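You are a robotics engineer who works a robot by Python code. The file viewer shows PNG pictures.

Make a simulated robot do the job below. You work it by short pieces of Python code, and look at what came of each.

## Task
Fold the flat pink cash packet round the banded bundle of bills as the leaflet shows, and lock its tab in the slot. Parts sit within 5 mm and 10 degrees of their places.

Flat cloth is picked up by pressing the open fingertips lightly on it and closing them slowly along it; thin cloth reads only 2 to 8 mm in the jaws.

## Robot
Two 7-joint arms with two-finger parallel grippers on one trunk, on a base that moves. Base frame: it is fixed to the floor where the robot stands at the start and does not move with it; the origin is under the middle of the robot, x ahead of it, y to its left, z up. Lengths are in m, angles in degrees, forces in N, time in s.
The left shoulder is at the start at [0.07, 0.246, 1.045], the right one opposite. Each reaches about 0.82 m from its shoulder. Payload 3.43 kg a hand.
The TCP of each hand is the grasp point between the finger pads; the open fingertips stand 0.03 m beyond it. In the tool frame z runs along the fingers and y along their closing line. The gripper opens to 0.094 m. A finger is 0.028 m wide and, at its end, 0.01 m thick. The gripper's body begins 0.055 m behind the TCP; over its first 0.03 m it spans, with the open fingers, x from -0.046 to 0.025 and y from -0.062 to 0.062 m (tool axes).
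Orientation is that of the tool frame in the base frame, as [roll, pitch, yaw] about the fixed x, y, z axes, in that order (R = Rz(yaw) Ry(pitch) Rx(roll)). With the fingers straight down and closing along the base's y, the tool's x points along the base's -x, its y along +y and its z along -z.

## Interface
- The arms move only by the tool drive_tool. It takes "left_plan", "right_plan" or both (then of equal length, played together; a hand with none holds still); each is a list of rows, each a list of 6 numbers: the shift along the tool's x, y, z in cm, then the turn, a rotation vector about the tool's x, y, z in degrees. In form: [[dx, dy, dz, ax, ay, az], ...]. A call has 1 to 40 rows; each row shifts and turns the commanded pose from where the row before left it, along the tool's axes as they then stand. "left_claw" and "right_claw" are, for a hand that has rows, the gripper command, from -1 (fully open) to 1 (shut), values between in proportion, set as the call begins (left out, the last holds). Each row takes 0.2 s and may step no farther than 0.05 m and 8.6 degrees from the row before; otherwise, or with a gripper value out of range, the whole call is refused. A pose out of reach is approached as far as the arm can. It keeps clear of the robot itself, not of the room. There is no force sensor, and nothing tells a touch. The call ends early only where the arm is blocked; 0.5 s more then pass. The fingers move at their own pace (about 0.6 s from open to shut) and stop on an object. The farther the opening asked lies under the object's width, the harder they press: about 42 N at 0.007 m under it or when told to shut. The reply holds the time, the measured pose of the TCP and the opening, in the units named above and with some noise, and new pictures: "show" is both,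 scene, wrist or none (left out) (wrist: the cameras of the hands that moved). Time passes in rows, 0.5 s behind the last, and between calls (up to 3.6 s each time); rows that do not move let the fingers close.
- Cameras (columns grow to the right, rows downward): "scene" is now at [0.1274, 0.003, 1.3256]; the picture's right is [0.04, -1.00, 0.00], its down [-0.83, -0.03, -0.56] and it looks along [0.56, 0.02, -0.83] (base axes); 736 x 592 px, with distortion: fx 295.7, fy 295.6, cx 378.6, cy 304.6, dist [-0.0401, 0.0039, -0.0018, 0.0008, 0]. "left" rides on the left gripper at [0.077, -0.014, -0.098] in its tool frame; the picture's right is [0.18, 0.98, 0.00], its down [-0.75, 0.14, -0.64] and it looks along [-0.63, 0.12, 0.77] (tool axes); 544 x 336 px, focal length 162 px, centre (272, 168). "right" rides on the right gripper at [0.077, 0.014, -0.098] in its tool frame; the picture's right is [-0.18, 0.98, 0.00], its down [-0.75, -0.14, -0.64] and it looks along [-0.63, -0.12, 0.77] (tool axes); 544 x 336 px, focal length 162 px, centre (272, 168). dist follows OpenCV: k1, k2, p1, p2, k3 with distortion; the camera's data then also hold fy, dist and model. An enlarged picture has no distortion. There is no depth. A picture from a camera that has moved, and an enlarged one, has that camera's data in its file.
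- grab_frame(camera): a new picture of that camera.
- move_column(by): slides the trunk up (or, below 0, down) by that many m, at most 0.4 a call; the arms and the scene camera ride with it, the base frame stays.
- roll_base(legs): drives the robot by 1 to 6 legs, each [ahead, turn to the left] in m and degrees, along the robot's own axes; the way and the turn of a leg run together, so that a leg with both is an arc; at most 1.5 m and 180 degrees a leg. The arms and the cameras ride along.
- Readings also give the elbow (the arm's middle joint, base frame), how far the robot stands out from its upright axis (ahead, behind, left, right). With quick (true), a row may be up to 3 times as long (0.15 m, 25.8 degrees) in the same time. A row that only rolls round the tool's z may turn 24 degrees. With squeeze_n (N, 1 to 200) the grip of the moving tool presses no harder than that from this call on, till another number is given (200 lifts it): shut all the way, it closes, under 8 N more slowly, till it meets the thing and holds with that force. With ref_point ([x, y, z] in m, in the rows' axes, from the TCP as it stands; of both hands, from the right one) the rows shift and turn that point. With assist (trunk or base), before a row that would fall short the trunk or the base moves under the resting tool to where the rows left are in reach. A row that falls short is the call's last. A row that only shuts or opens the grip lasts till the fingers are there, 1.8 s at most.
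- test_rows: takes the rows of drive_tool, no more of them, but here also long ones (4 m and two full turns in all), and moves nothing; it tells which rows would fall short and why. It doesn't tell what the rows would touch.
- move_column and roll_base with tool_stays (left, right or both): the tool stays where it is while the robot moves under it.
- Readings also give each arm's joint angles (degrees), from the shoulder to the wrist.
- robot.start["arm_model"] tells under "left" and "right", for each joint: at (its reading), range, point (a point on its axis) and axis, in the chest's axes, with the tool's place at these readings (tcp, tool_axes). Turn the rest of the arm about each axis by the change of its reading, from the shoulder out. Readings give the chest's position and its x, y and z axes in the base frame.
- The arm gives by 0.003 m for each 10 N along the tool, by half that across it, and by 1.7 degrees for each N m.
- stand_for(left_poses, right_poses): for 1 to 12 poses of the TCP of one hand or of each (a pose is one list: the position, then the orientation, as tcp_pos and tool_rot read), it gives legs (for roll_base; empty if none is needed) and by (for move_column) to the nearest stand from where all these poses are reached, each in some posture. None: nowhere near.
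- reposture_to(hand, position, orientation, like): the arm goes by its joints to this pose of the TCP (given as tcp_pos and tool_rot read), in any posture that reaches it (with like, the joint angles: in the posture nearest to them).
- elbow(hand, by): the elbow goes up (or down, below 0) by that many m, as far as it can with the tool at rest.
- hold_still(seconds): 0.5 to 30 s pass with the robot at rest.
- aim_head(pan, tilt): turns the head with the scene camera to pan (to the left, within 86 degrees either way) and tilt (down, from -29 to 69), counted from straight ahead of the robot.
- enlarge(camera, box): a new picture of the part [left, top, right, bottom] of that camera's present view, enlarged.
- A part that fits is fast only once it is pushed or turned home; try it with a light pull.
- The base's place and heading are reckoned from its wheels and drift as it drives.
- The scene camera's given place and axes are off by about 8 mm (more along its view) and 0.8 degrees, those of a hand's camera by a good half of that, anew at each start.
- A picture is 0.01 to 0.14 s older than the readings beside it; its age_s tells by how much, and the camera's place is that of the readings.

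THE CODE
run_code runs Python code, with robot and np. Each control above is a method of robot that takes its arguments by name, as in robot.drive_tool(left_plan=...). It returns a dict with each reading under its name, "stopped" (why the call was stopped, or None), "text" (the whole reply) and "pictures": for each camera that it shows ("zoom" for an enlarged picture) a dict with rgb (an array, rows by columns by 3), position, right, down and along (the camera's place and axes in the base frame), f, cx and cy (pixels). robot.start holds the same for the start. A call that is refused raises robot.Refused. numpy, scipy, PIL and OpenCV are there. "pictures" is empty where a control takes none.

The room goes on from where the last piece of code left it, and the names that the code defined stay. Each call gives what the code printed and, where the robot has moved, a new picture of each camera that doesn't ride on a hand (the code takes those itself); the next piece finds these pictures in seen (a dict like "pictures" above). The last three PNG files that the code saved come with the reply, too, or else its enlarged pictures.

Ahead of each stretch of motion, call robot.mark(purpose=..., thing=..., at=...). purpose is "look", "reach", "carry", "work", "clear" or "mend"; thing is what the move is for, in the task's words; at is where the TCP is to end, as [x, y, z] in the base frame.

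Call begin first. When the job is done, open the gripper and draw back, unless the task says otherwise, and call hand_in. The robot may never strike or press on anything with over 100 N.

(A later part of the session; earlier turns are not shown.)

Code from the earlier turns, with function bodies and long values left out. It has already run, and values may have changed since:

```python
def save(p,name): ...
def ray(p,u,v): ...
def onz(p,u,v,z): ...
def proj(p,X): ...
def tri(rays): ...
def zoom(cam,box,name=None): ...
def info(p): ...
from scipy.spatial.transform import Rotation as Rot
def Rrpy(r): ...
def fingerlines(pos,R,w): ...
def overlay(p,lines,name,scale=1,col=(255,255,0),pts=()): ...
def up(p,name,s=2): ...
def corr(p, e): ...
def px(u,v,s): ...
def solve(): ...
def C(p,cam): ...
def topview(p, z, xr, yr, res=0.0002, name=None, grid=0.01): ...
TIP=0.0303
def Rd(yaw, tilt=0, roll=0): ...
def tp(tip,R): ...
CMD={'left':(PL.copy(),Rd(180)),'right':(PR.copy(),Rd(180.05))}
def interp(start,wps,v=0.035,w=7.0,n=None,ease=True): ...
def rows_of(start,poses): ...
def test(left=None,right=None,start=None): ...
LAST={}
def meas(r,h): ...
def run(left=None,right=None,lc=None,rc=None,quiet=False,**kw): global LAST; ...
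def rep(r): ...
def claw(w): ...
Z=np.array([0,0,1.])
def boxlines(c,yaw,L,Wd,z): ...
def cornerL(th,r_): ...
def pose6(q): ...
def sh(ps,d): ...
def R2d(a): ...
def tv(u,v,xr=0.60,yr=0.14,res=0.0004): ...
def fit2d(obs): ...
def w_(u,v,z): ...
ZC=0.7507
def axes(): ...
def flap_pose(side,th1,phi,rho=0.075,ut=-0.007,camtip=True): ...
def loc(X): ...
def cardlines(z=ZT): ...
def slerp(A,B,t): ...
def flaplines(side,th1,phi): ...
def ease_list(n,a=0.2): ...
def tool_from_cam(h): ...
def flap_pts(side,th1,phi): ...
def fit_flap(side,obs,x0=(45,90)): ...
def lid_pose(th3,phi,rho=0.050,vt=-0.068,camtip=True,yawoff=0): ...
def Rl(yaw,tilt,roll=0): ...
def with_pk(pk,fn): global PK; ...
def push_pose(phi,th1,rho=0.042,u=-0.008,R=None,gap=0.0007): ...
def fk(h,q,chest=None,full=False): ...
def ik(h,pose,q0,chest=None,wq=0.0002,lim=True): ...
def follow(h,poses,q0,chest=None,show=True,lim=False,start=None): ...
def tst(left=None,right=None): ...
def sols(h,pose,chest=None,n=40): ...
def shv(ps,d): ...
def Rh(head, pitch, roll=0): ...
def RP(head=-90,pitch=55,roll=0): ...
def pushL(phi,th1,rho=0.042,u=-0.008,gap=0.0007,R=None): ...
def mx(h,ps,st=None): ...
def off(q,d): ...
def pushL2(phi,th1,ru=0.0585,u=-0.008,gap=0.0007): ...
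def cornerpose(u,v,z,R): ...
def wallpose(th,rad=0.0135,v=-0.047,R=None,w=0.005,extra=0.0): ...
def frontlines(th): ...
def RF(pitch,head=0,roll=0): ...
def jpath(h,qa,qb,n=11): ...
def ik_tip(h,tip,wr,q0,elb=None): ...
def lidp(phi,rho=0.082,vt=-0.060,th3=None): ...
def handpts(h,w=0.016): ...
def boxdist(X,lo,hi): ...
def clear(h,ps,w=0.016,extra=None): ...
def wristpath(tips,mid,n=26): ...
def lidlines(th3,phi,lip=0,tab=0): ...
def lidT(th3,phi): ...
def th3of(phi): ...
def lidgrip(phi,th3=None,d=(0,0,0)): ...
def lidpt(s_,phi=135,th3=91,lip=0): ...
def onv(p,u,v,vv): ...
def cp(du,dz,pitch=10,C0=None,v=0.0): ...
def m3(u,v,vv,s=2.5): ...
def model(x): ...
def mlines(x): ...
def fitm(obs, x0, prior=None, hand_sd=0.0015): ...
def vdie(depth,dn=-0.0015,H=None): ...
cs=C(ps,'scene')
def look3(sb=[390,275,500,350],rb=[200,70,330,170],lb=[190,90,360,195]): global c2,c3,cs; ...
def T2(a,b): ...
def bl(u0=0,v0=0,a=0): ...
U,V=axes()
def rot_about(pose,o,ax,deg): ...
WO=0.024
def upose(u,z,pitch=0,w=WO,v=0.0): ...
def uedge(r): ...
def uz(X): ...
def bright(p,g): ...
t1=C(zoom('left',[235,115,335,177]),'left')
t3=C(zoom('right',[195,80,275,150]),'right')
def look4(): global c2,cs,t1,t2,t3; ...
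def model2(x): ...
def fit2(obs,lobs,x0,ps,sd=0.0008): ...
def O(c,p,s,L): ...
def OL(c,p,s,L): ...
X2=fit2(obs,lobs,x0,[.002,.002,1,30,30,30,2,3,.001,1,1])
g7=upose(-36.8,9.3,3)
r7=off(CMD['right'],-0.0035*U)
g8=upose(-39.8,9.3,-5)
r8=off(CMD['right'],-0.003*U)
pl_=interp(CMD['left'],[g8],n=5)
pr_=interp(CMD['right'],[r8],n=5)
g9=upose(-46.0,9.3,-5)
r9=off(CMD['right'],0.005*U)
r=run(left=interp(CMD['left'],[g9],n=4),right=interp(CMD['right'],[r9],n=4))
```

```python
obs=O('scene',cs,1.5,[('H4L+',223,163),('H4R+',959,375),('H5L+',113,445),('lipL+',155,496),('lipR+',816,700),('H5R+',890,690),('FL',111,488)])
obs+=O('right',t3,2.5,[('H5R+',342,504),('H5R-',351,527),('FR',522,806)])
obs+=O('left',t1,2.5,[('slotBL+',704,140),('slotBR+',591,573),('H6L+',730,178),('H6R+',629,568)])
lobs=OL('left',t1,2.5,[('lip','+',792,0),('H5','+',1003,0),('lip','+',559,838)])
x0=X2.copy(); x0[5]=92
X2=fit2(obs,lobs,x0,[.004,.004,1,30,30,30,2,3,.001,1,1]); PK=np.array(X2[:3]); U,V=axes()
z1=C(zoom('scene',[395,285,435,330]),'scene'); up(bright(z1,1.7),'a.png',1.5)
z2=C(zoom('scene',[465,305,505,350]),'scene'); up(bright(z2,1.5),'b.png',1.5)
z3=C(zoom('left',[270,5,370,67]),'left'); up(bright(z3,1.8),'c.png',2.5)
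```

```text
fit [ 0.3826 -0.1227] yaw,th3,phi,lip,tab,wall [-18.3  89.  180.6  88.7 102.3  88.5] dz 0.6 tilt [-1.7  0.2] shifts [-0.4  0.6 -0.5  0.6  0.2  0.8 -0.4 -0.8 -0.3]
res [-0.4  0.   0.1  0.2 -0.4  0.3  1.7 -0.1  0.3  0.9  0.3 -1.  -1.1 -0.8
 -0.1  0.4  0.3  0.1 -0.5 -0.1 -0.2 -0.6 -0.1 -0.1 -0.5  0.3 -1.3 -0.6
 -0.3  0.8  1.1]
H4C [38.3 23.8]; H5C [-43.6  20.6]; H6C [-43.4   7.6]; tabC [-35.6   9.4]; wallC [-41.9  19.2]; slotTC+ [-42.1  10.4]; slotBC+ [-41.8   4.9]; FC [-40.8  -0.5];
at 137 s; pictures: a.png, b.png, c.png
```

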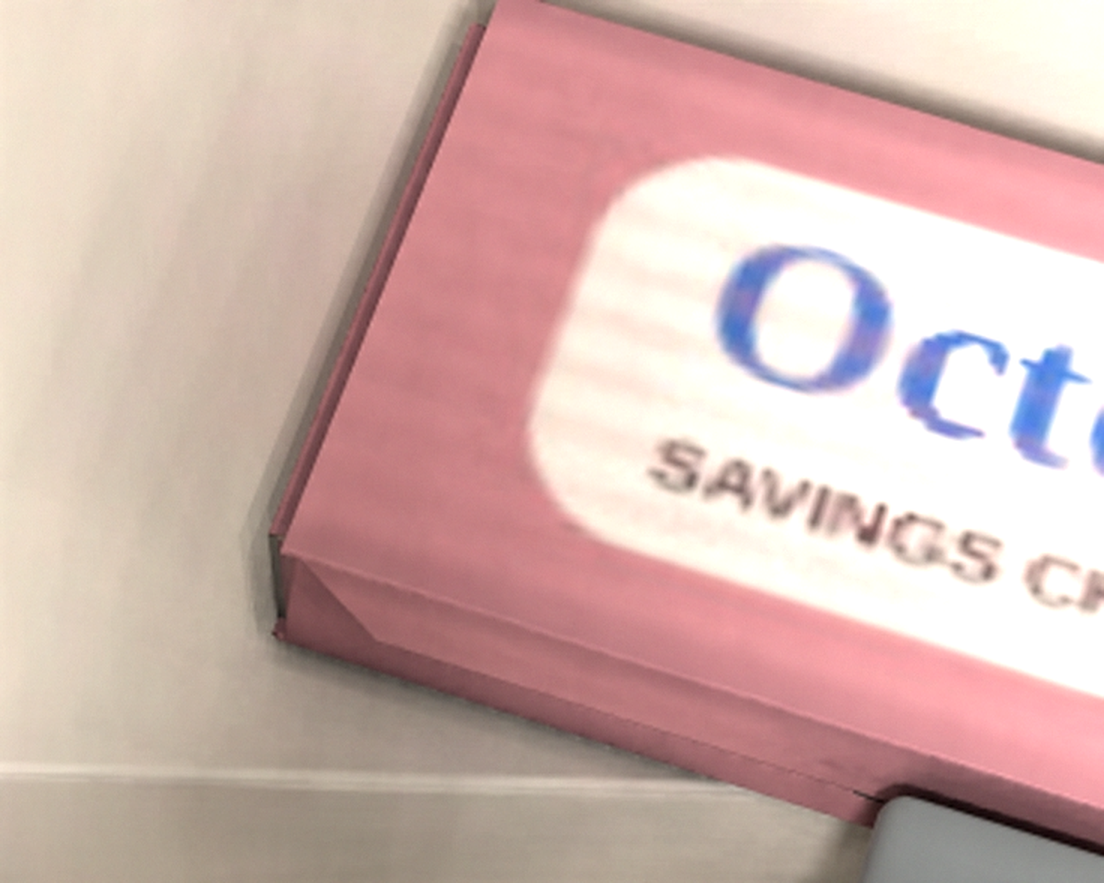

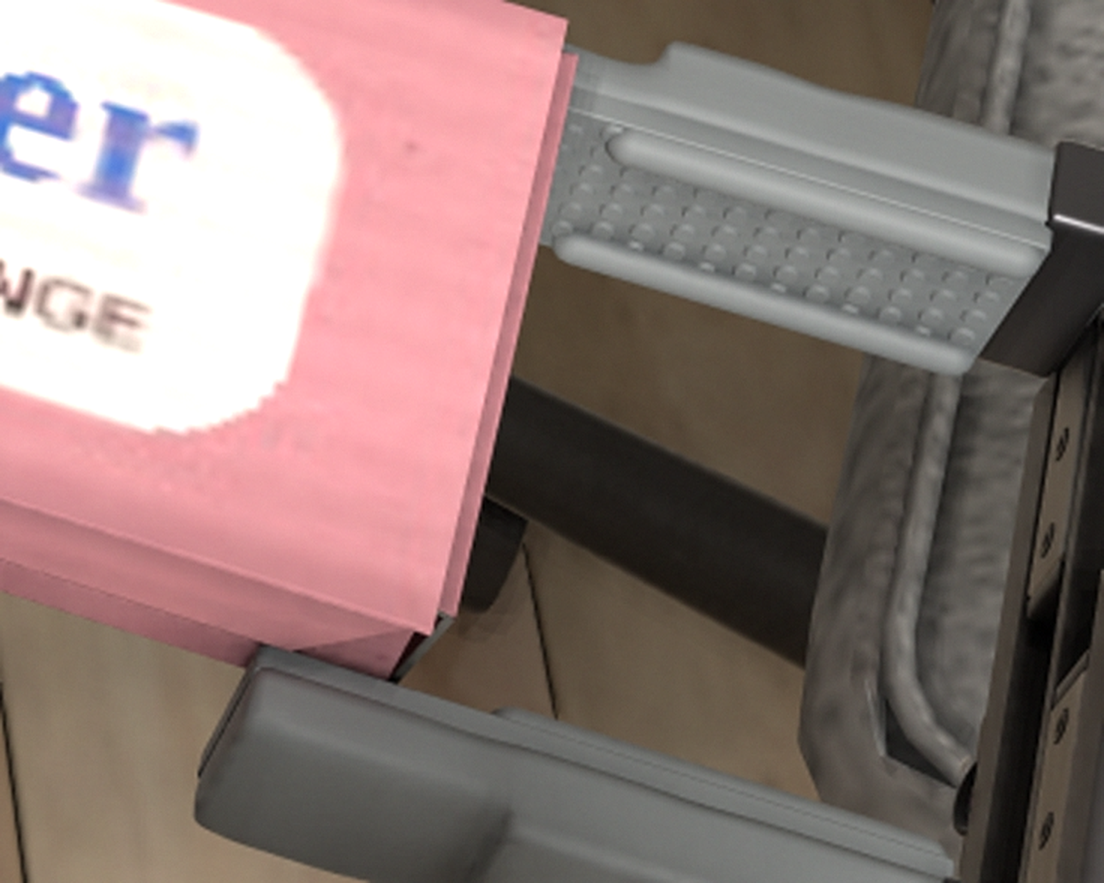

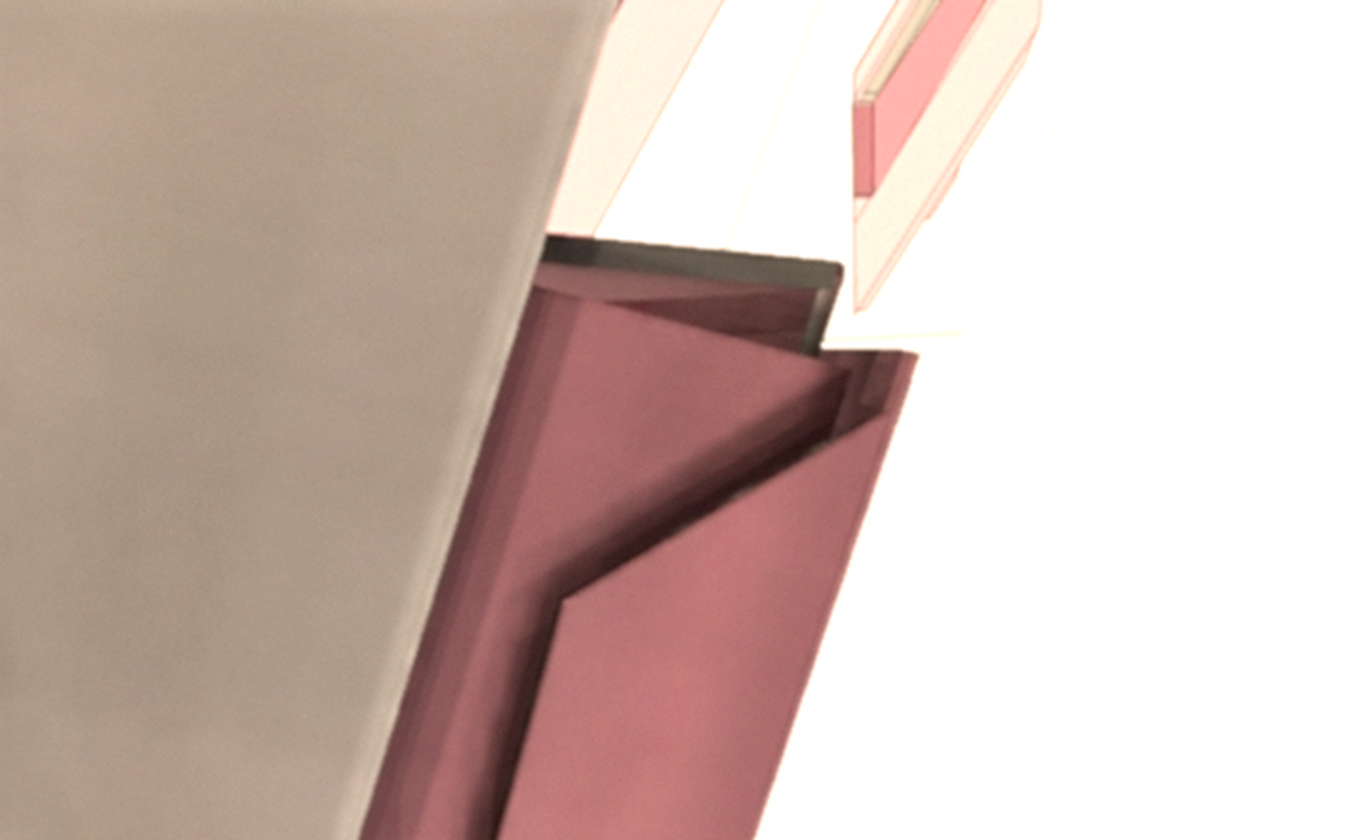

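```python
def onu(p,u,v,uu):
    U,V=axes(); o,d=ray(p,u,v); t=(uu-(o-np.r_[PK[:2],0])@U)/(d@U); return o+t*d
def vz(p,u,v,s,uu): return uz(onu(p,*px(u,v,s),uu))[1:]
A=vz(z3,548,233,2.5,-.0385);B=vz(z3,836,263,2.5,-.0378); print('left wall outer',A,B,np.degrees(np.arctan2(B[0]-A[0],B[1]-A[1])).round(1))
A=vz(z3,540,262,2.5,-.0385);B=vz(z3,818,288,2.5,-.0378); print('left wall inner',A,B,np.degrees(np.arctan2(B[0]-A[0],B[1]-A[1])).round(1))
A=vz(z3,533,283,2.5,-.0405);B=vz(z3,848,370,2.5,-.0415); print('front wall edge',A,B,np.degrees(np.arctan2(B[0]-A[0],B[1]-A[1])).round(1))
print('lid corner',vz(z3,917,355,2.5,-.043),'lip',vz(z3,885,412,2.5,-.043),vz(z3,563,600,2.5,-.043))
for nm,p,uv,z in [('R top front',z2,(457,615),.0195),('R top back',z2,(578,57),.0218),('H5R',z2,(431,635),.0215),('H4R',z2,(567,21),.0245),('L top front',z1,(270,533),.0178),('L top back',z1,(476,24),.020),('H5L',z1,(281,551),.0215),('FL',z1,(274,634),0)]:
    print(nm,uz(onz(p,*px(*uv,1.5),ZC+z)))
```

```text
left wall outer [86.4  3.7] [88.  17.9] 6.4
left wall inner [85.4  3.7] [87.  17.5] 6.6
front wall edge [84.5  3.1] [84.2 18.8] -1.1
lid corner [85.2 21.3] lip [83.  20.7] [73.4  7.7]
R top front [-39.8 -87.9  19.5]
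R top back [ 35.5 -88.   21.8]
H5R [-44.5 -85.4  21.5]
H4R [ 38.  -85.6  24.5]
L top front [-39.3  88.8  17.8]
L top back [36.9 88.1 20. ]
H5L [-43.4  86.3  21.5]
FL [-41.2  86.7   0. ]
at 137 s; pictures: none, as the robot has not moved
```

```python
def lp(u,v,z,pitch): return tp(w_(u/1000,v/1000,ZC+z/1000),RP(0,pitch,-90))
W=[lp(-60,8,14,6),lp(-62,65,22,20),lp(-50,106,18,29),lp(-16,107,14.5,30)]
pl_=interp(CMD['left'],W,v=0.022,w=6.0)
print(len(pl_),mx('left',pl_),tst(left=pl_))
print(clear('left',pl_[:3],0.024)[0],clear('left',pl_,0.0)[0])
H=handpts('left',0.0)
out=[]
for p,R in pl_:
    X=p+H@R.T; Lc=np.c_[(X-np.r_[PK[:2],0])@U,(X-np.r_[PK[:2],0])@V,X[:,2]]
    out.append(round(boxdist(Lc,np.array([-.0435,-.089,.75]),np.array([.041,.089,.775]))*1000))
print(out)
q=follow('left',W,LAST['left_joint angles'],start=CMD['left'])
```

```text
12 (np.float64(2.15), np.float64(4.86)) every row is in reach
[ 7. 14. 20.] [ 8. 14. 20. 21. 20. 17. 13. 10.  9.  8.  6.  6.]
[2, 8, 14, 17, 18, 18, 16, 11, 4, 6, 5, 4]
0 [  87.   -6.   46.  110. -144. -123.   83.] 0.0 elbow [0.24 0.2  1.01]
1 [ 101.    5.   46.  123. -141. -103.   75.] 0.0 elbow [0.25 0.25 1.08]
2 [ 109.   11.   43.  125. -142.  -84.   66.] 0.0 elbow [0.24 0.28 1.12]
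3 [ 109.   10.   43.  119. -143.  -76.   62.] 0.0 elbow [0.24 0.27 1.12]
at 137 s; pictures: scene
```

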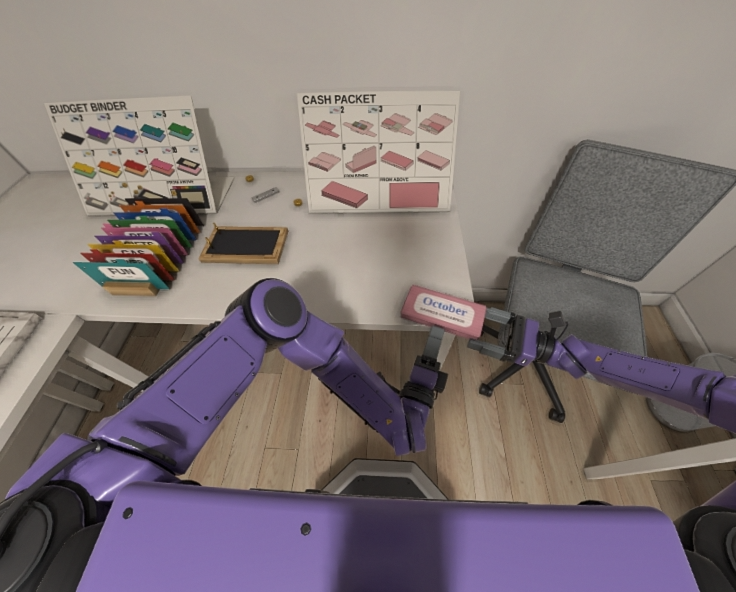

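```python
W=[lp(-61,8,13,6),lp(-63,65,22,20),lp(-51,110,18,29),lp(-16,107,14.5,30)]
pl_=interp(CMD['left'],W,v=0.021,w=6.0)
robot.mark(purpose='reach',thing='left wall of the cash packet',at=W[-1][0].round(4).tolist())
r=run(left=pl_,lc=claw(0.0))
pL,RL=meas(r,'left'); print(uz(pL+RL[:,2]*TIP))
z1=C(zoom('scene',[375,275,435,335]),'scene'); up(bright(z1,1.5),'a.png',1.5)
z3=C(zoom('left',[190,90,360,195]),'left'); up(bright(z3,1.6),'b.png',2.5)
z2=C(zoom('scene',[400,295,480,345]),'scene'); up(bright(z2,1.5),'c.png',1.5)
```

```text
left tip [ 0.4003 -0.0149  0.766 ] err mm [-0.6  1.2  0.8] deg [ 0.1 -0.1 -0. ] w 0.0 q [111.3, 7.6, 41.7, 119.0, -142.6, -75.8, 64.7]
right tip [ 0.3602 -0.1884  0.7435] err mm [ 0.  -1.3 -1.5] deg [-0.  -0.2 -0.1] w 0.0805 q [67.6, 67.5, 65.7, 93.1, 44.5, -65.0, 50.0]
t 140.2 chest [-0.1116, -0.0001, 1.0426]
[-16.9 107.9  15.3]
at 140 s; pictures: scene, a.png, b.png, c.png
```

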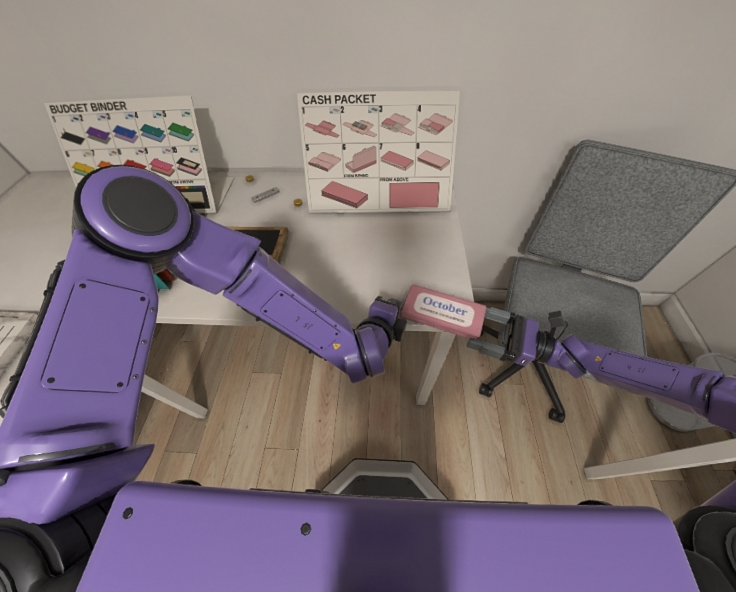

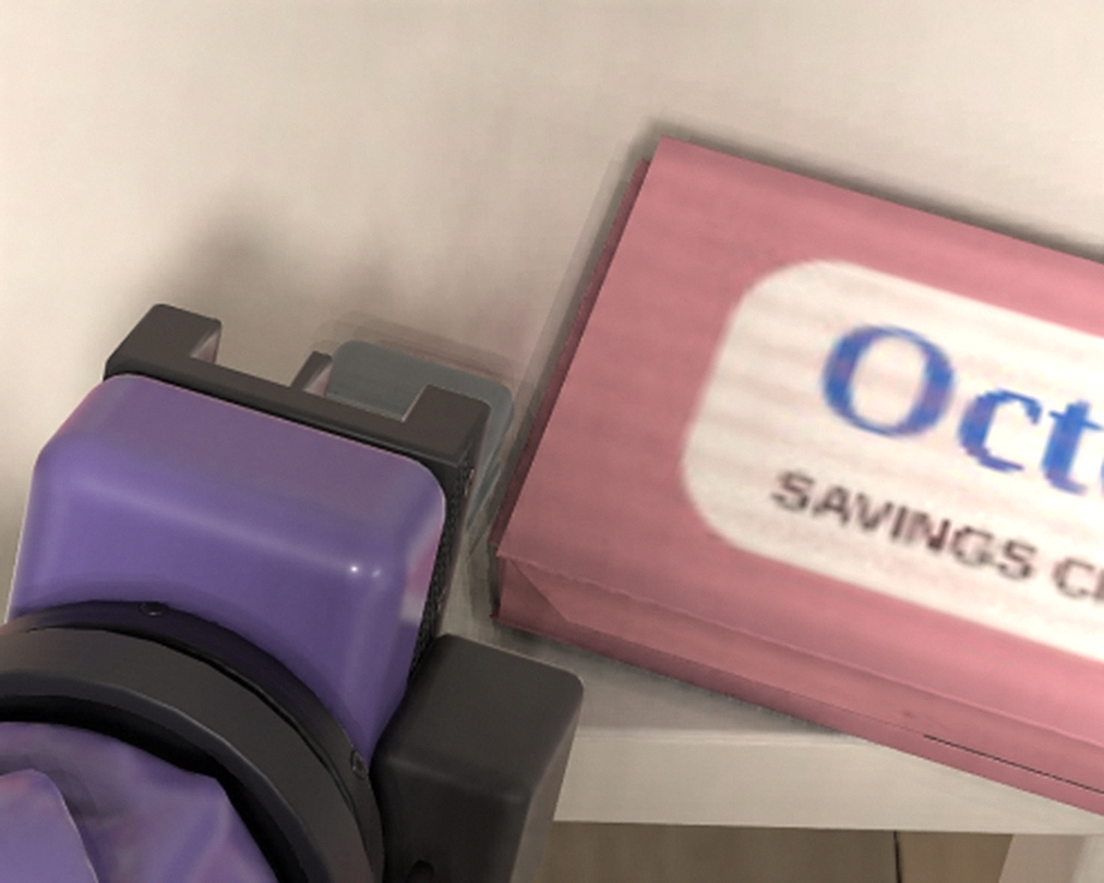

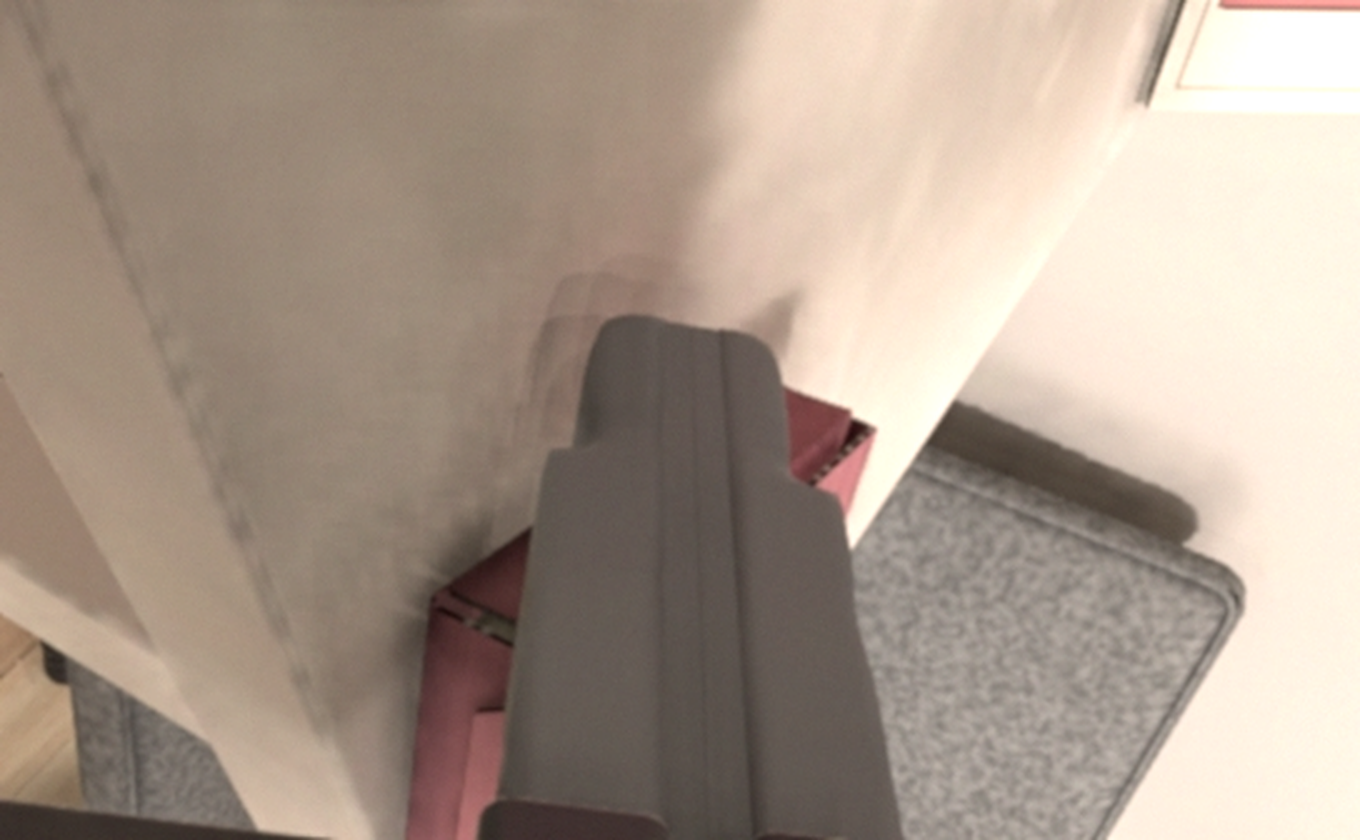

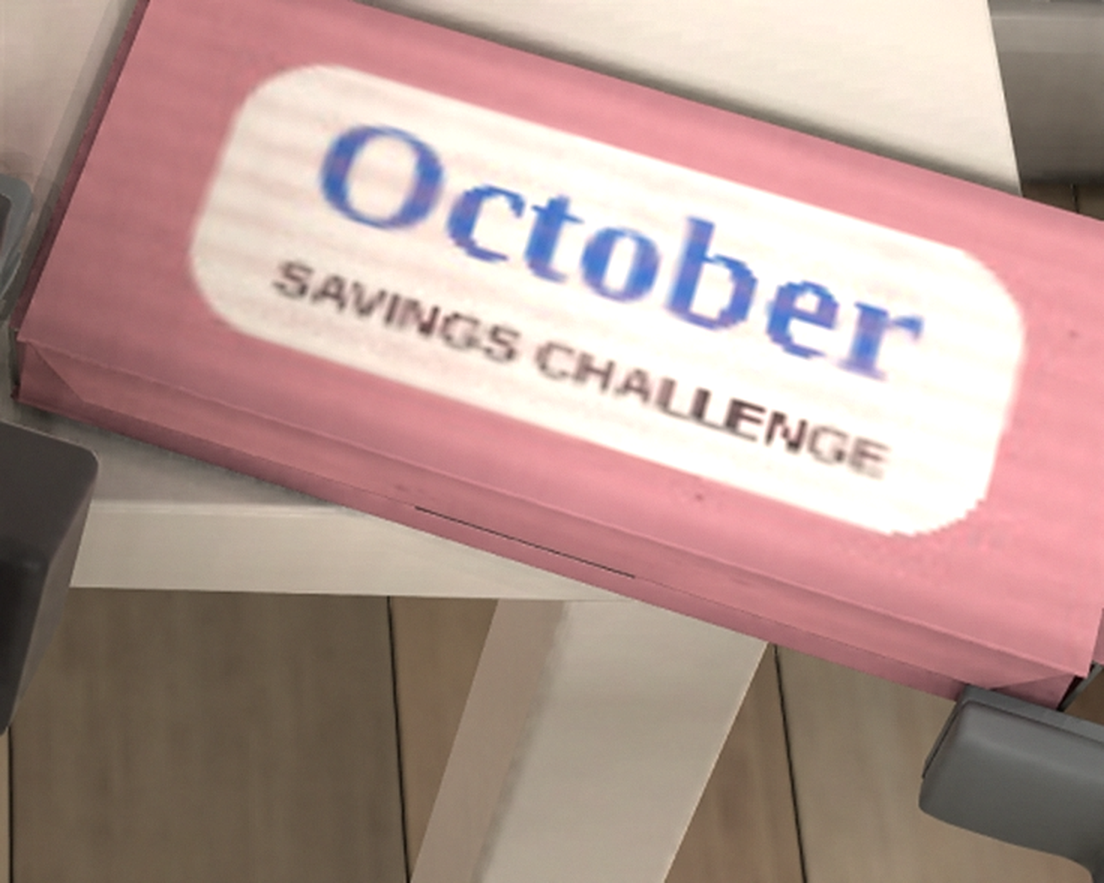

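```python
g=lp(-16,97.5,14.0,30)
robot.mark(purpose='work',thing='left wall of the cash packet',at=g[0].round(4).tolist())
r=run(left=interp(CMD['left'],[g],n=4))
pL,RL=meas(r,'left'); print(uz(pL+RL[:,2]*TIP))
z1=C(zoom('scene',[375,275,435,335]),'scene'); up(bright(z1,1.5),'a.png',1.5)
z3=C(zoom('left',[190,90,360,195]),'left'); up(bright(z3,1.6),'b.png',2.5)
```

```text
left tip [ 0.3972 -0.0228  0.7647] err mm [-0.7  2.3  0. ] deg [ 0.2 -0.3  0.2] w 0.0 q [110.7, 6.2, 42.6, 118.2, -140.9, -76.9, 64.8]
right tip [ 0.3599 -0.19    0.7436] err mm [-0.3 -2.9 -1.4] deg [ 0.  -0.2 -0.1] w 0.0805 q [67.5, 67.6, 65.6, 93.0, 44.5, -65.4, 50.3]
t 141.5 chest [-0.1118, 0.0, 1.0426]
[-17.4  99.5  14. ]
at 142 s; pictures: scene, a.png, b.png
```

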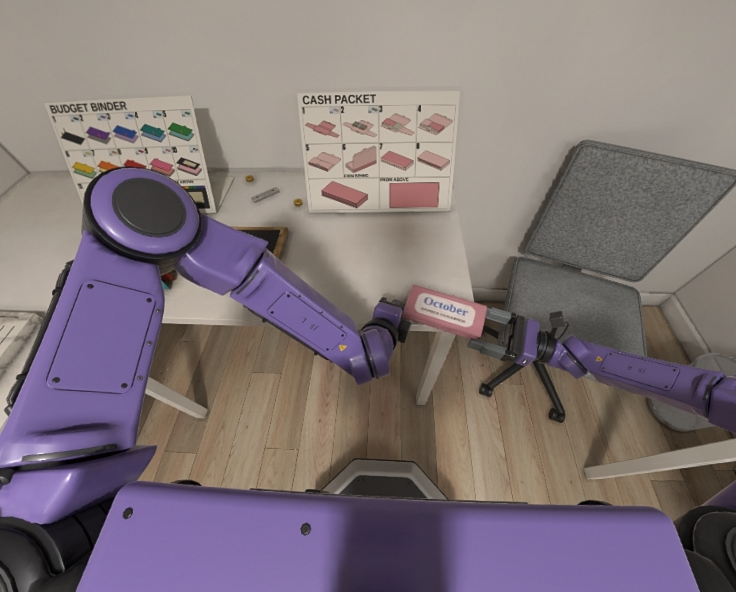

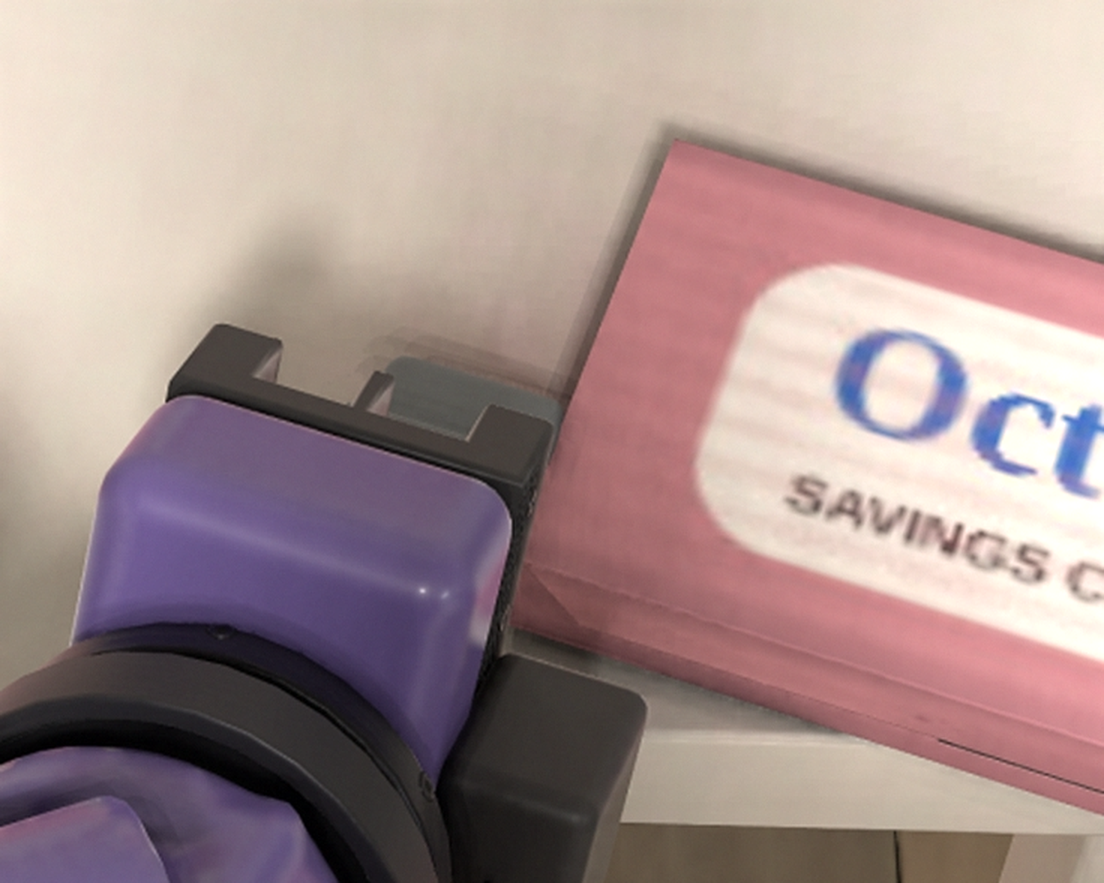

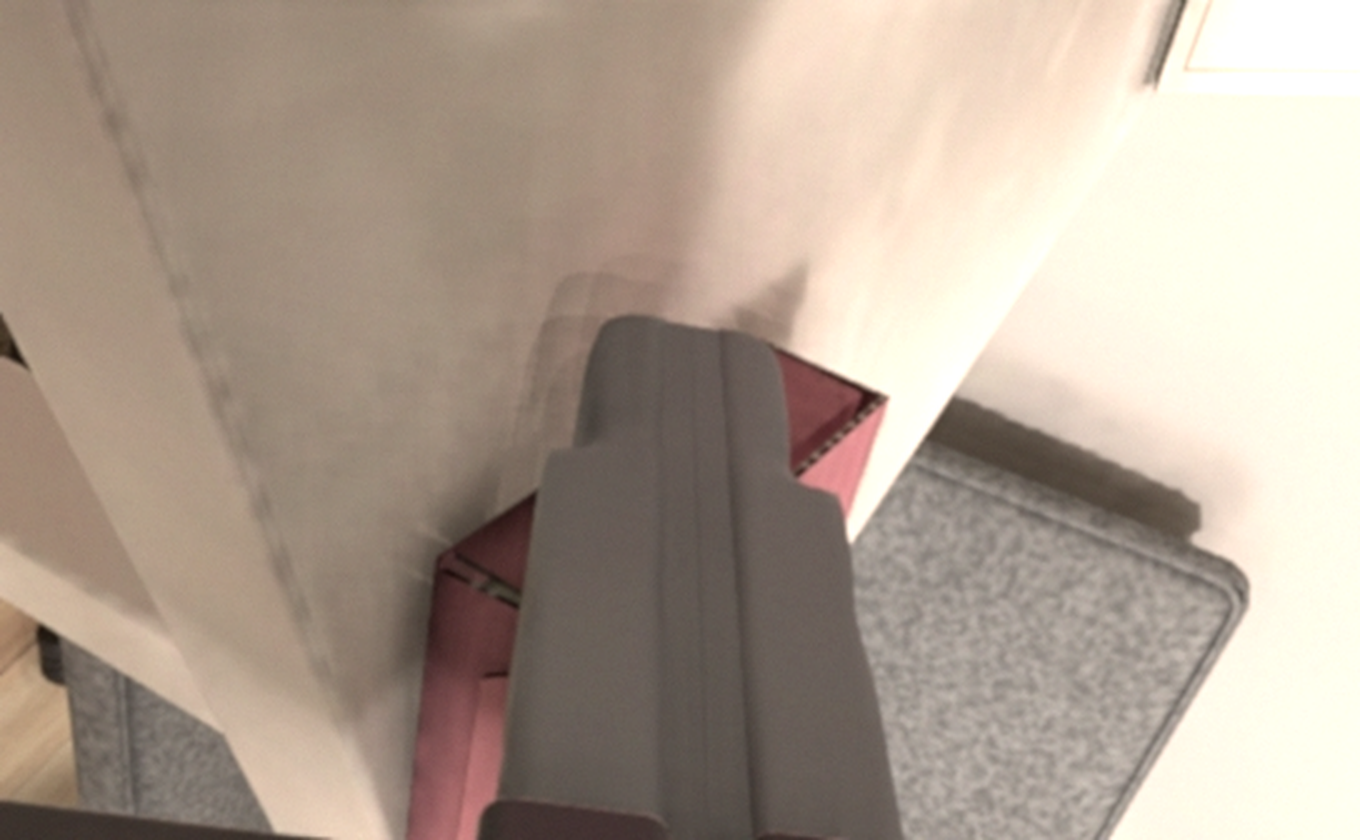

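```python
def rp(u,v,z,pitch): return tp(w_(u/1000,v/1000,ZC+z/1000),RP(90,pitch,0))
PG=65
Wr=[rp(-1,-73,20,8),rp(-1.3,-50,42,35),rp(-1.3,-8,42,PG)]
pr_=[CMD['right']]+interp(CMD['right'],Wr,v=0.025,w=6.5)
Wl=[lp(-19,118,20,31),lp(-45,165,55,38),(np.array([0.26,0.23,0.90]),Rh(-15,55,-65))]
pl_=interp(CMD['left'],Wl,n=len(pr_))
print(len(pr_),mx('right',pr_),mx('left',pl_),tst(left=pl_,right=pr_))
def pclear(h,ps,w):
    H=handpts(h,w); out=[]; U,V=axes()
    for p,R in ps:
        X=p+H@R.T; Lc=np.c_[(X-np.r_[PK[:2],0])@U,(X-np.r_[PK[:2],0])@V,X[:,2]]
        out.append(round(boxdist(Lc,np.array([-.0435,-.089,.75]),np.array([.041,.089,.775]))*1000))
    return out
print(clear('right',pr_,0.094)[0],pclear('right',pr_,0.094))
print(clear('left',pl_,0.05)[0],pclear('left',pl_,0.05))
gr=rp(-1.3,4,9,PG)
def moved(pose,src,dst,dz=0):
    Q=Rot.from_euler('z',dst[2]-src[2],degrees=True).as_matrix()
    return (np.r_[dst[:2],0]+Q@(pose[0]-np.r_[src[:2],0])+dz*Z,Q@pose[1])
HOME=np.array([0.4543,0.0226,0.3])
fin=moved(gr,PK,HOME)
print(tst(right=Wr+[gr,fin,off(fin,0.06*Z)]))
q=follow('right',Wr+[gr,fin],LAST['right_joint angles'],start=CMD['right'])
q=follow('left',Wl,LAST['left_joint angles'],start=CMD['left'])
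```

```text
16 (np.float64(1.47), np.float64(5.42)) (np.float64(2.55), np.float64(3.08)) left hand would fall short: row 11, 12, 13, 14, 15 (row 11: joint 4 at its end (1 is at the shoulder); short by 0.02 m and 2.0 degrees; the last pose is in reach with the trunk moved by -0.15 m; with assist the robot looks for a p
[ 2.  2.  5. 11. 17. 22. 26. 29. 31. 33. 34. 35. 36. 37. 37. 37.] [5, 5, 5, 5, 5, 5, 5, 6, 8, 9, 10, 11, 12, 13, 13, 13]
[  0.   0.   0.  10.  25.  35.  45.  56.  68.  80.  93. 106. 120. 132.
 139. 141.] [0, 9, 25, 42, 60, 82, 105, 129, 148, 168, 187, 207, 228, 245, 255, 258]
every row is in reach
0 [ 77.  75.  63. 103.  30. -53.  59.] 0.0 elbow [ 0.05 -0.52  1.01]
1 [110.  74.  46. 116. -27. -33. 112.] 0.0 elbow [ 0.06 -0.52  1.06]
2 [122.  47.  44. 113. -53. -46. 167.] 0.0 elbow [ 0.15 -0.45  1.14]
3 [117.  44.  44. 111. -57. -41. 167.] 0.0 elbow [ 0.17 -0.43  1.13]
4 [ 99.  16.  63.  74. -39. -58. 148.] 0.0 elbow [ 0.24 -0.3   1.07]
0 [ 113.   10.   41.  121. -143.  -73.   63.] 0.0 elbow [0.23 0.27 1.14]
1 [ 127.   19.   37.  130. -139.  -59.   53.] 0.0 elbow [0.2  0.32 1.19]
2 [ 75.  86. 113. 144. -69. -91. -45.] 2.72 elbow [0.01 0.53 1.04]
at 142 s; pictures: scene
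```

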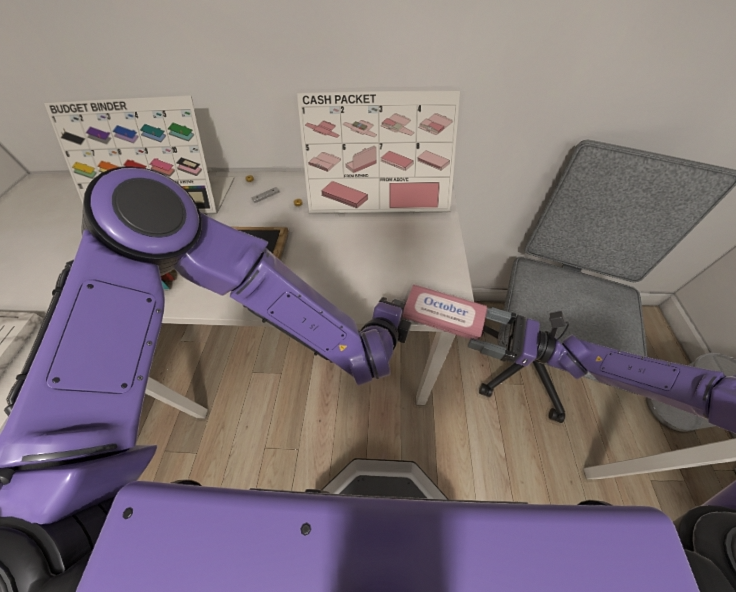

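```python
PG=42
Wr=[rp(-1,-72,20,6),rp(-1.3,-48,42,24),rp(-1.3,-14,44,PG)]
pr_=[CMD['right']]+interp(CMD['right'],Wr,v=0.022,w=6.0)
Wl=[lp(-17,118,22,31),lp(-22,170,65,40),(np.array([0.40,0.22,0.92]),Rh(-15,60,-75))]
pl_=interp(CMD['left'],Wl,n=len(pr_))
print(len(pr_),mx('right',pr_),mx('left',pl_),tst(left=pl_,right=pr_))
print(clear('right',pr_,0.094)[0],pclear('right',pr_,0.094))
print(clear('left',pl_,0.0)[0],pclear('left',pl_,0.0))
gr=rp(-1.3,11,13,PG); fin=moved(gr,PK,HOME)
print('grasp',clear('right',[gr],0.094)[0],pclear('right',[gr],0.094))
H=handpts('right',0.094); X=gr[0]+H@gr[1].T; Lc=np.array([loc(p) for p in X]); m=(abs(Lc[:,0])<0.045); print('lowest over lid',Lc[m][:,2].min())
print(tst(right=Wr+[gr,fin,off(fin,0.06*Z)]))
q=follow('right',Wr+[gr,fin],LAST['right_joint angles'],start=CMD['right'])
q=follow('left',Wl,LAST['left_joint angles'],start=CMD['left'])
```

```text
12 (np.float64(1.43), np.float64(4.99)) (np.float64(2.98), np.float64(3.74)) every row is in reach
[ 2.  3.  5. 12. 19. 25. 29. 32. 33. 35. 35. 34.] [5, 5, 4, 5, 5, 5, 6, 8, 10, 11, 11, 10]
[  7.  14.  31.  51.  67.  81.  95. 108. 119. 129. 135. 137.] [0, 17, 39, 65, 92, 119, 147, 176, 206, 235, 253, 259]
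grasp [3.] [5]
lowest over lid 0.7865921787504505
every row is in reach
0 [ 76.  74.  64. 101.  33. -55.  57.] 0.0 elbow [ 0.06 -0.52  1.  ]
1 [ 98.  76.  54. 113.  -3. -35.  86.] 0.0 elbow [ 0.05 -0.52  1.04]
2 [110.  65.  50. 116. -43. -32. 135.] 0.0 elbow [ 0.1  -0.5   1.07]
3 [104.  59.  51. 112. -44. -25. 132.] 0.0 elbow [ 0.13 -0.48  1.07]
4 [ 89.  27.  70.  77. -26. -47. 122.] 0.0 elbow [ 0.23 -0.35  1.03]
0 [ 114.   10.   41.  120. -143.  -73.   63.] 0.0 elbow [0.23 0.28 1.14]
1 [ 128.   20.   39.  125. -134.  -53.   44.] 0.0 elbow [0.19 0.33 1.19]
2 [153.  47.  27. 123. -72. -48. -47.] 0.0 elbow [0.08 0.45 1.21]
at 142 s; pictures: scene
```

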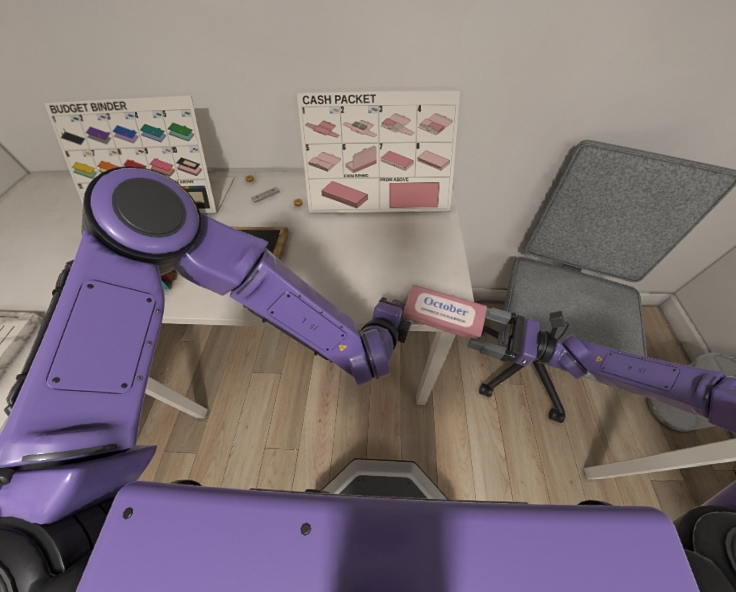

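```python
robot.mark(purpose='reach',thing='closed cash packet',at=gr[0].round(4).tolist())
r=run(left=pl_,right=pr_,rc=-1)
cs=C(zoom('scene',[390,275,500,350]),'scene'); up(bright(cs,1.3),'a.png',1.5)
c2=C(zoom('right',[150,50,400,230]),'right'); up(c2,'b.png',2.5)
c3=C(robot.grab_frame(camera='left')['pictures']['left'],'left'); up(bright(c3,1.3),'c.png',2)
```

```text
left tip [0.4162 0.2165 0.8949] err mm [1.6 0.4 1.1] deg [ 0.1 -0.1  0.2] w 0.0 q [164.0, -11.6, -4.4, 123.1, -125.6, 24.7, 2.3]
right tip [ 0.3751 -0.1379  0.7931] err mm [-1.8 -2.4 -1.6] deg [-0.1 -0.4  0.1] w 0.0937 q [121.0, 59.6, 35.8, 115.7, -28.5, -25.7, 119.9]
t 144.5 chest [-0.1115, -0.0004, 1.0462]
at 144 s; pictures: scene, a.png, b.png, c.png
```

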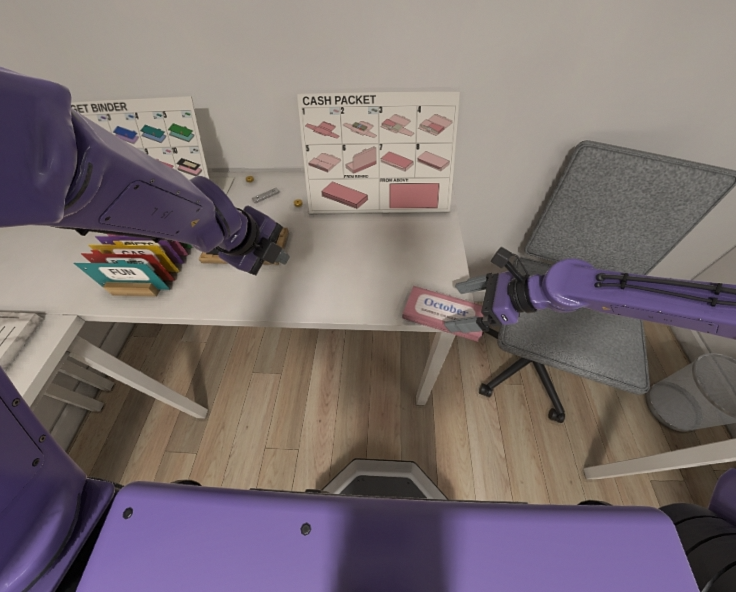

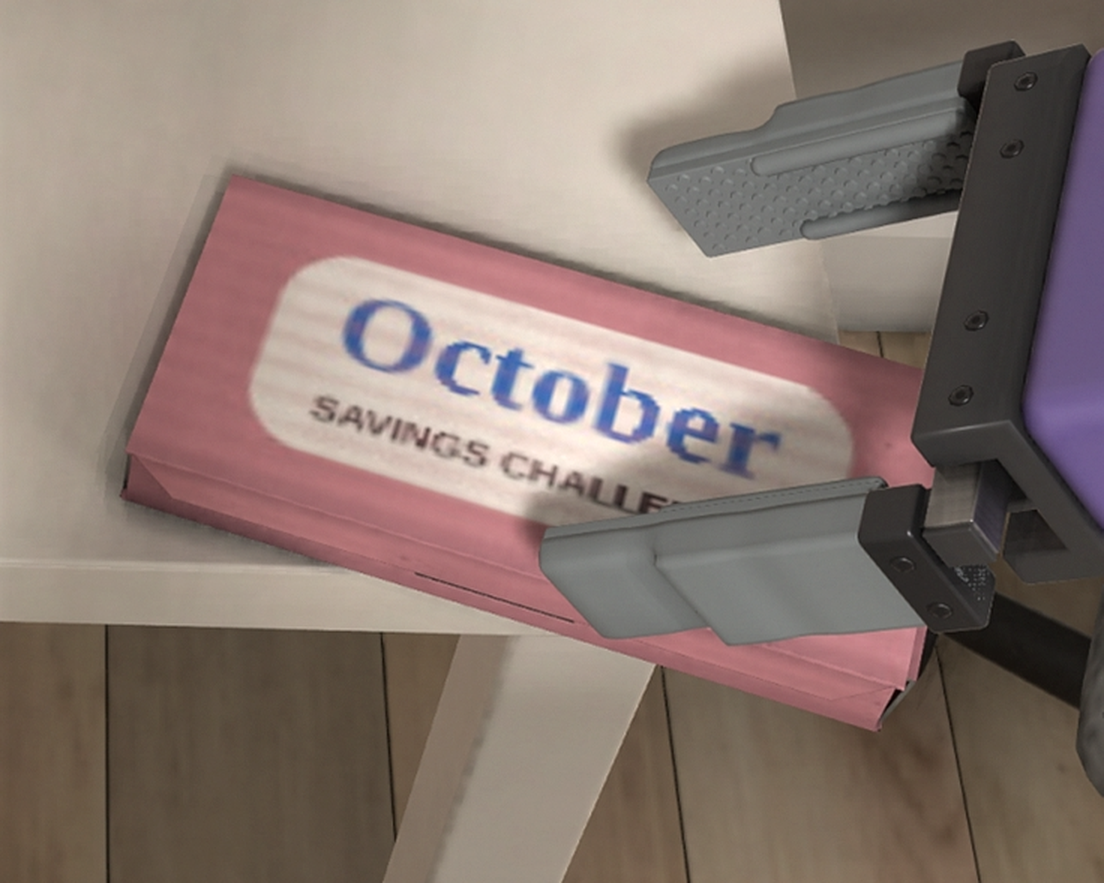

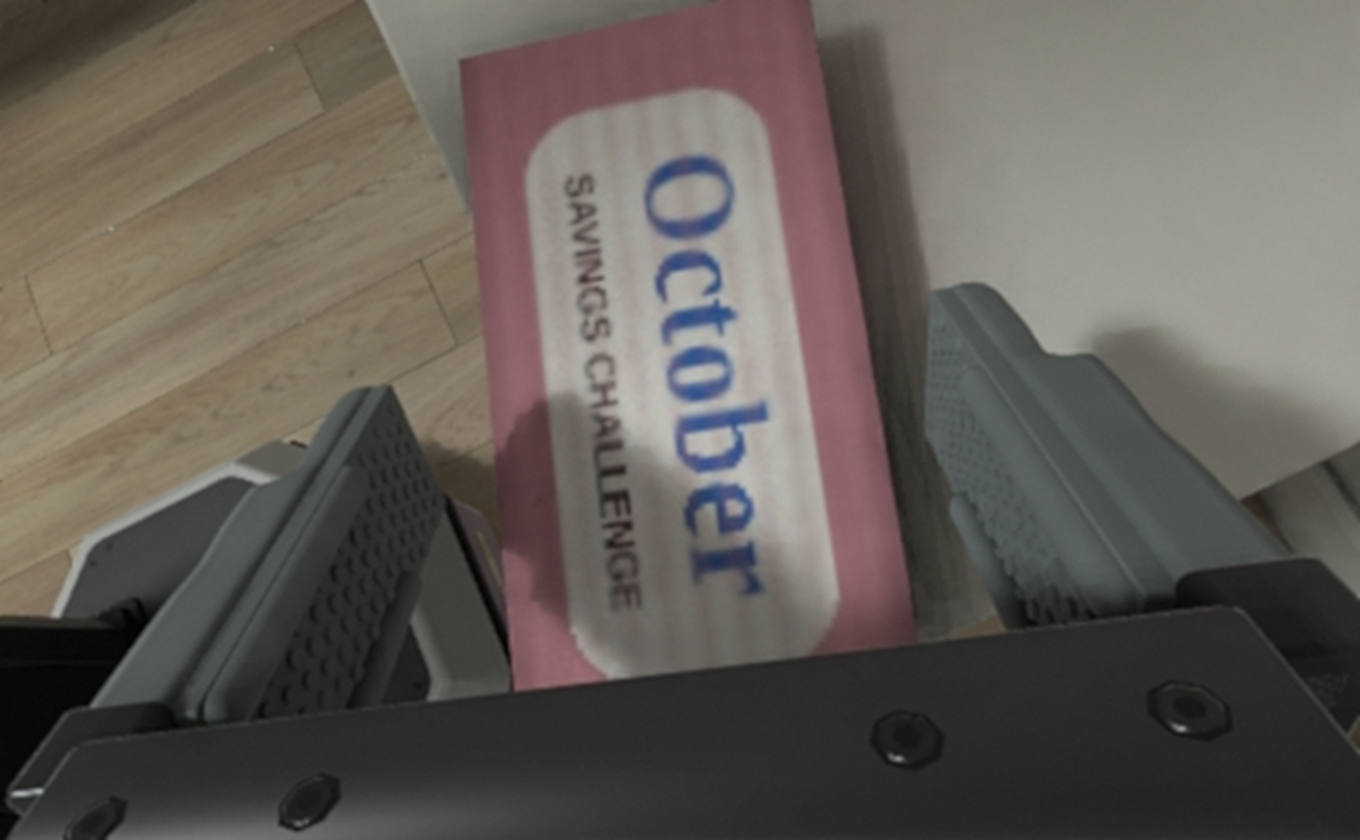

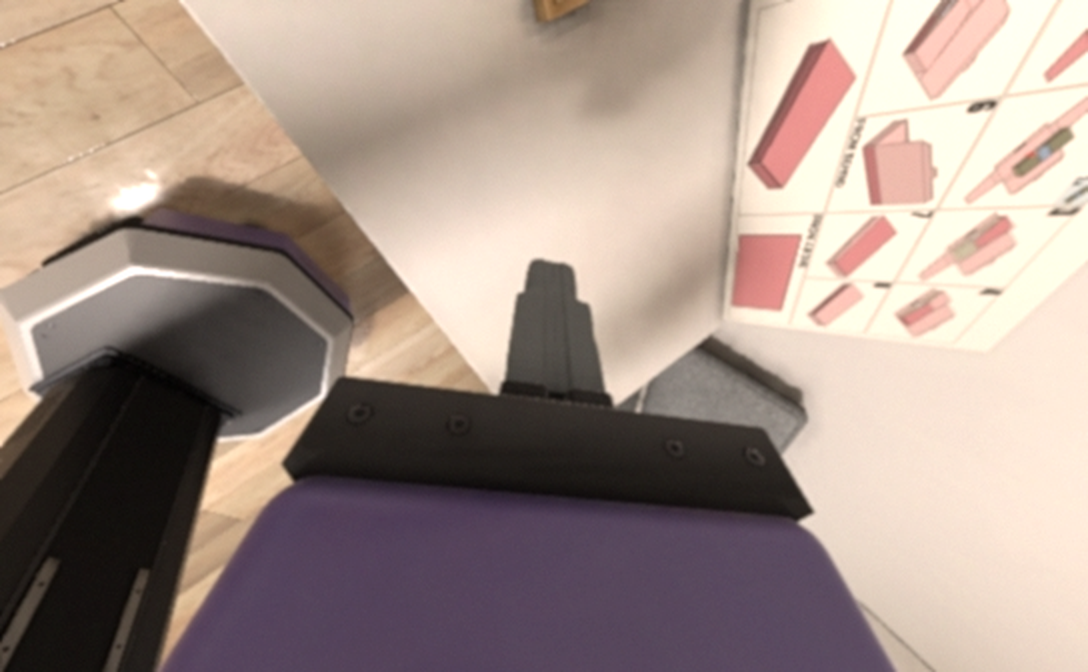

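```python
obs=O('scene',cs,1.5,[('H4L+',233,175),('H5L+',127,449),('lipL+',172,498),('lipR+',831,701),('H5R+',904,690),('FL',122,497),('FR',880,730),('slotBL+',416,574),('slotBR+',574,622)])
obs+=O('right',c2,2.5,[('H5L+',460,59)])
lobs=OL('right',c2,2.5,[('H5','+',514,688),('H4','+',918,640),('H4','+',810,2)])+OL('scene',cs,1.5,[('H4','+',918,370)])
x0=X2.copy(); x0[8:]=0
X2=fit2(obs,lobs,x0,[.004,.004,2,10,10,10,2,5,.0003,.3,.3]); PK=np.array(X2[:3]); U,V=axes()
M=model2(X2); print([(n,uz(M[n])) for n in ['H4C+','H5C','H6C','H3C']])
pR,RR=meas(LAST,'right'); print(uz(pR+RR[:,2]*TIP),uz(CMD['right'][0]+CMD['right'][1][:,2]*TIP))
```

```text
fit [ 0.3826 -0.1252] yaw,th3,phi,lip,tab,wall [-18.2  89.  179.8  92.4 102.3  92.4] dz 0.0 tilt [-0.  -0.1] shifts [-1.   0.2 -1.   1.  -0.3  1.2  0.   0.   0. ]
res [ 0.   0.2 -0.5  0.1  0.4  0.   0.2  0.3  0.7 -0.9 -0.4 -1.   0.2 -0.
 -0.6  0.1 -0.1  0.6 -0.1  0.   0.7 -1.   0.1  0.2]
H4C [40.9 22. ]; H5C [-41.1  22.3]; H6C [-40.6   9.3]; tabC [-32.8  11.3]; wallC [-38.   19.7]; slotTC+ [-39.1  11. ]; slotBC+ [-39.3   5.5]; FC [-38.9   0. ]; 
[('H4C+', array([40.1,  0.1, 22.7])), ('H5C', array([-41.9,   0. ,  22.3])), ('H6C', array([-41.4,   0. ,   9.3])), ('H3C', array([39.7,  0. ,  0.1]))]
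[ -3.1 -14.5  42.4] [ -2.2 -11.7  44. ]
at 144 s; pictures: none, as the robot has not moved
```

```python
gr=rp(-0.3,13.3,14.8,PG)
robot.mark(purpose='reach',thing='closed cash packet',at=gr[0].round(4).tolist())
r=run(right=interp(CMD['right'],[gr],n=6),quiet=True)
pR,RR=meas(r,'right'); print(uz(pR+RR[:,2]*TIP))
r=run(right=[gr],rc=1,squeeze_n=12)
pR,RR=meas(r,'right'); print(uz(pR+RR[:,2]*TIP))
cs=C(zoom('scene',[390,275,500,350]),'scene'); up(bright(cs,1.3),'a.png',1.5)
c2=C(zoom('right',[150,50,400,230]),'right'); up(c2,'b.png',2.5)
```

```text
[ 0.2 13.  13.2]
left tip [0.4161 0.216  0.8945] err mm [ 1.5 -0.1  0.7] deg [ 0.2 -0.2  0.2] w 0.0 q [164.0, -11.7, -4.3, 123.1, -125.5, 24.4, 2.5]
right tip [ 0.3865 -0.1145  0.764 ] err mm [-0.  -2.1 -1.5] deg [-0.1 -0.3  0.1] w 0.083 q [112.7, 53.8, 40.1, 111.8, -26.9, -20.6, 116.1]
t 147.2 chest [-0.1116, -0.0003, 1.0462]
[ 0.3 11.3 13.3]
at 147 s; pictures: scene, a.png, b.png
```

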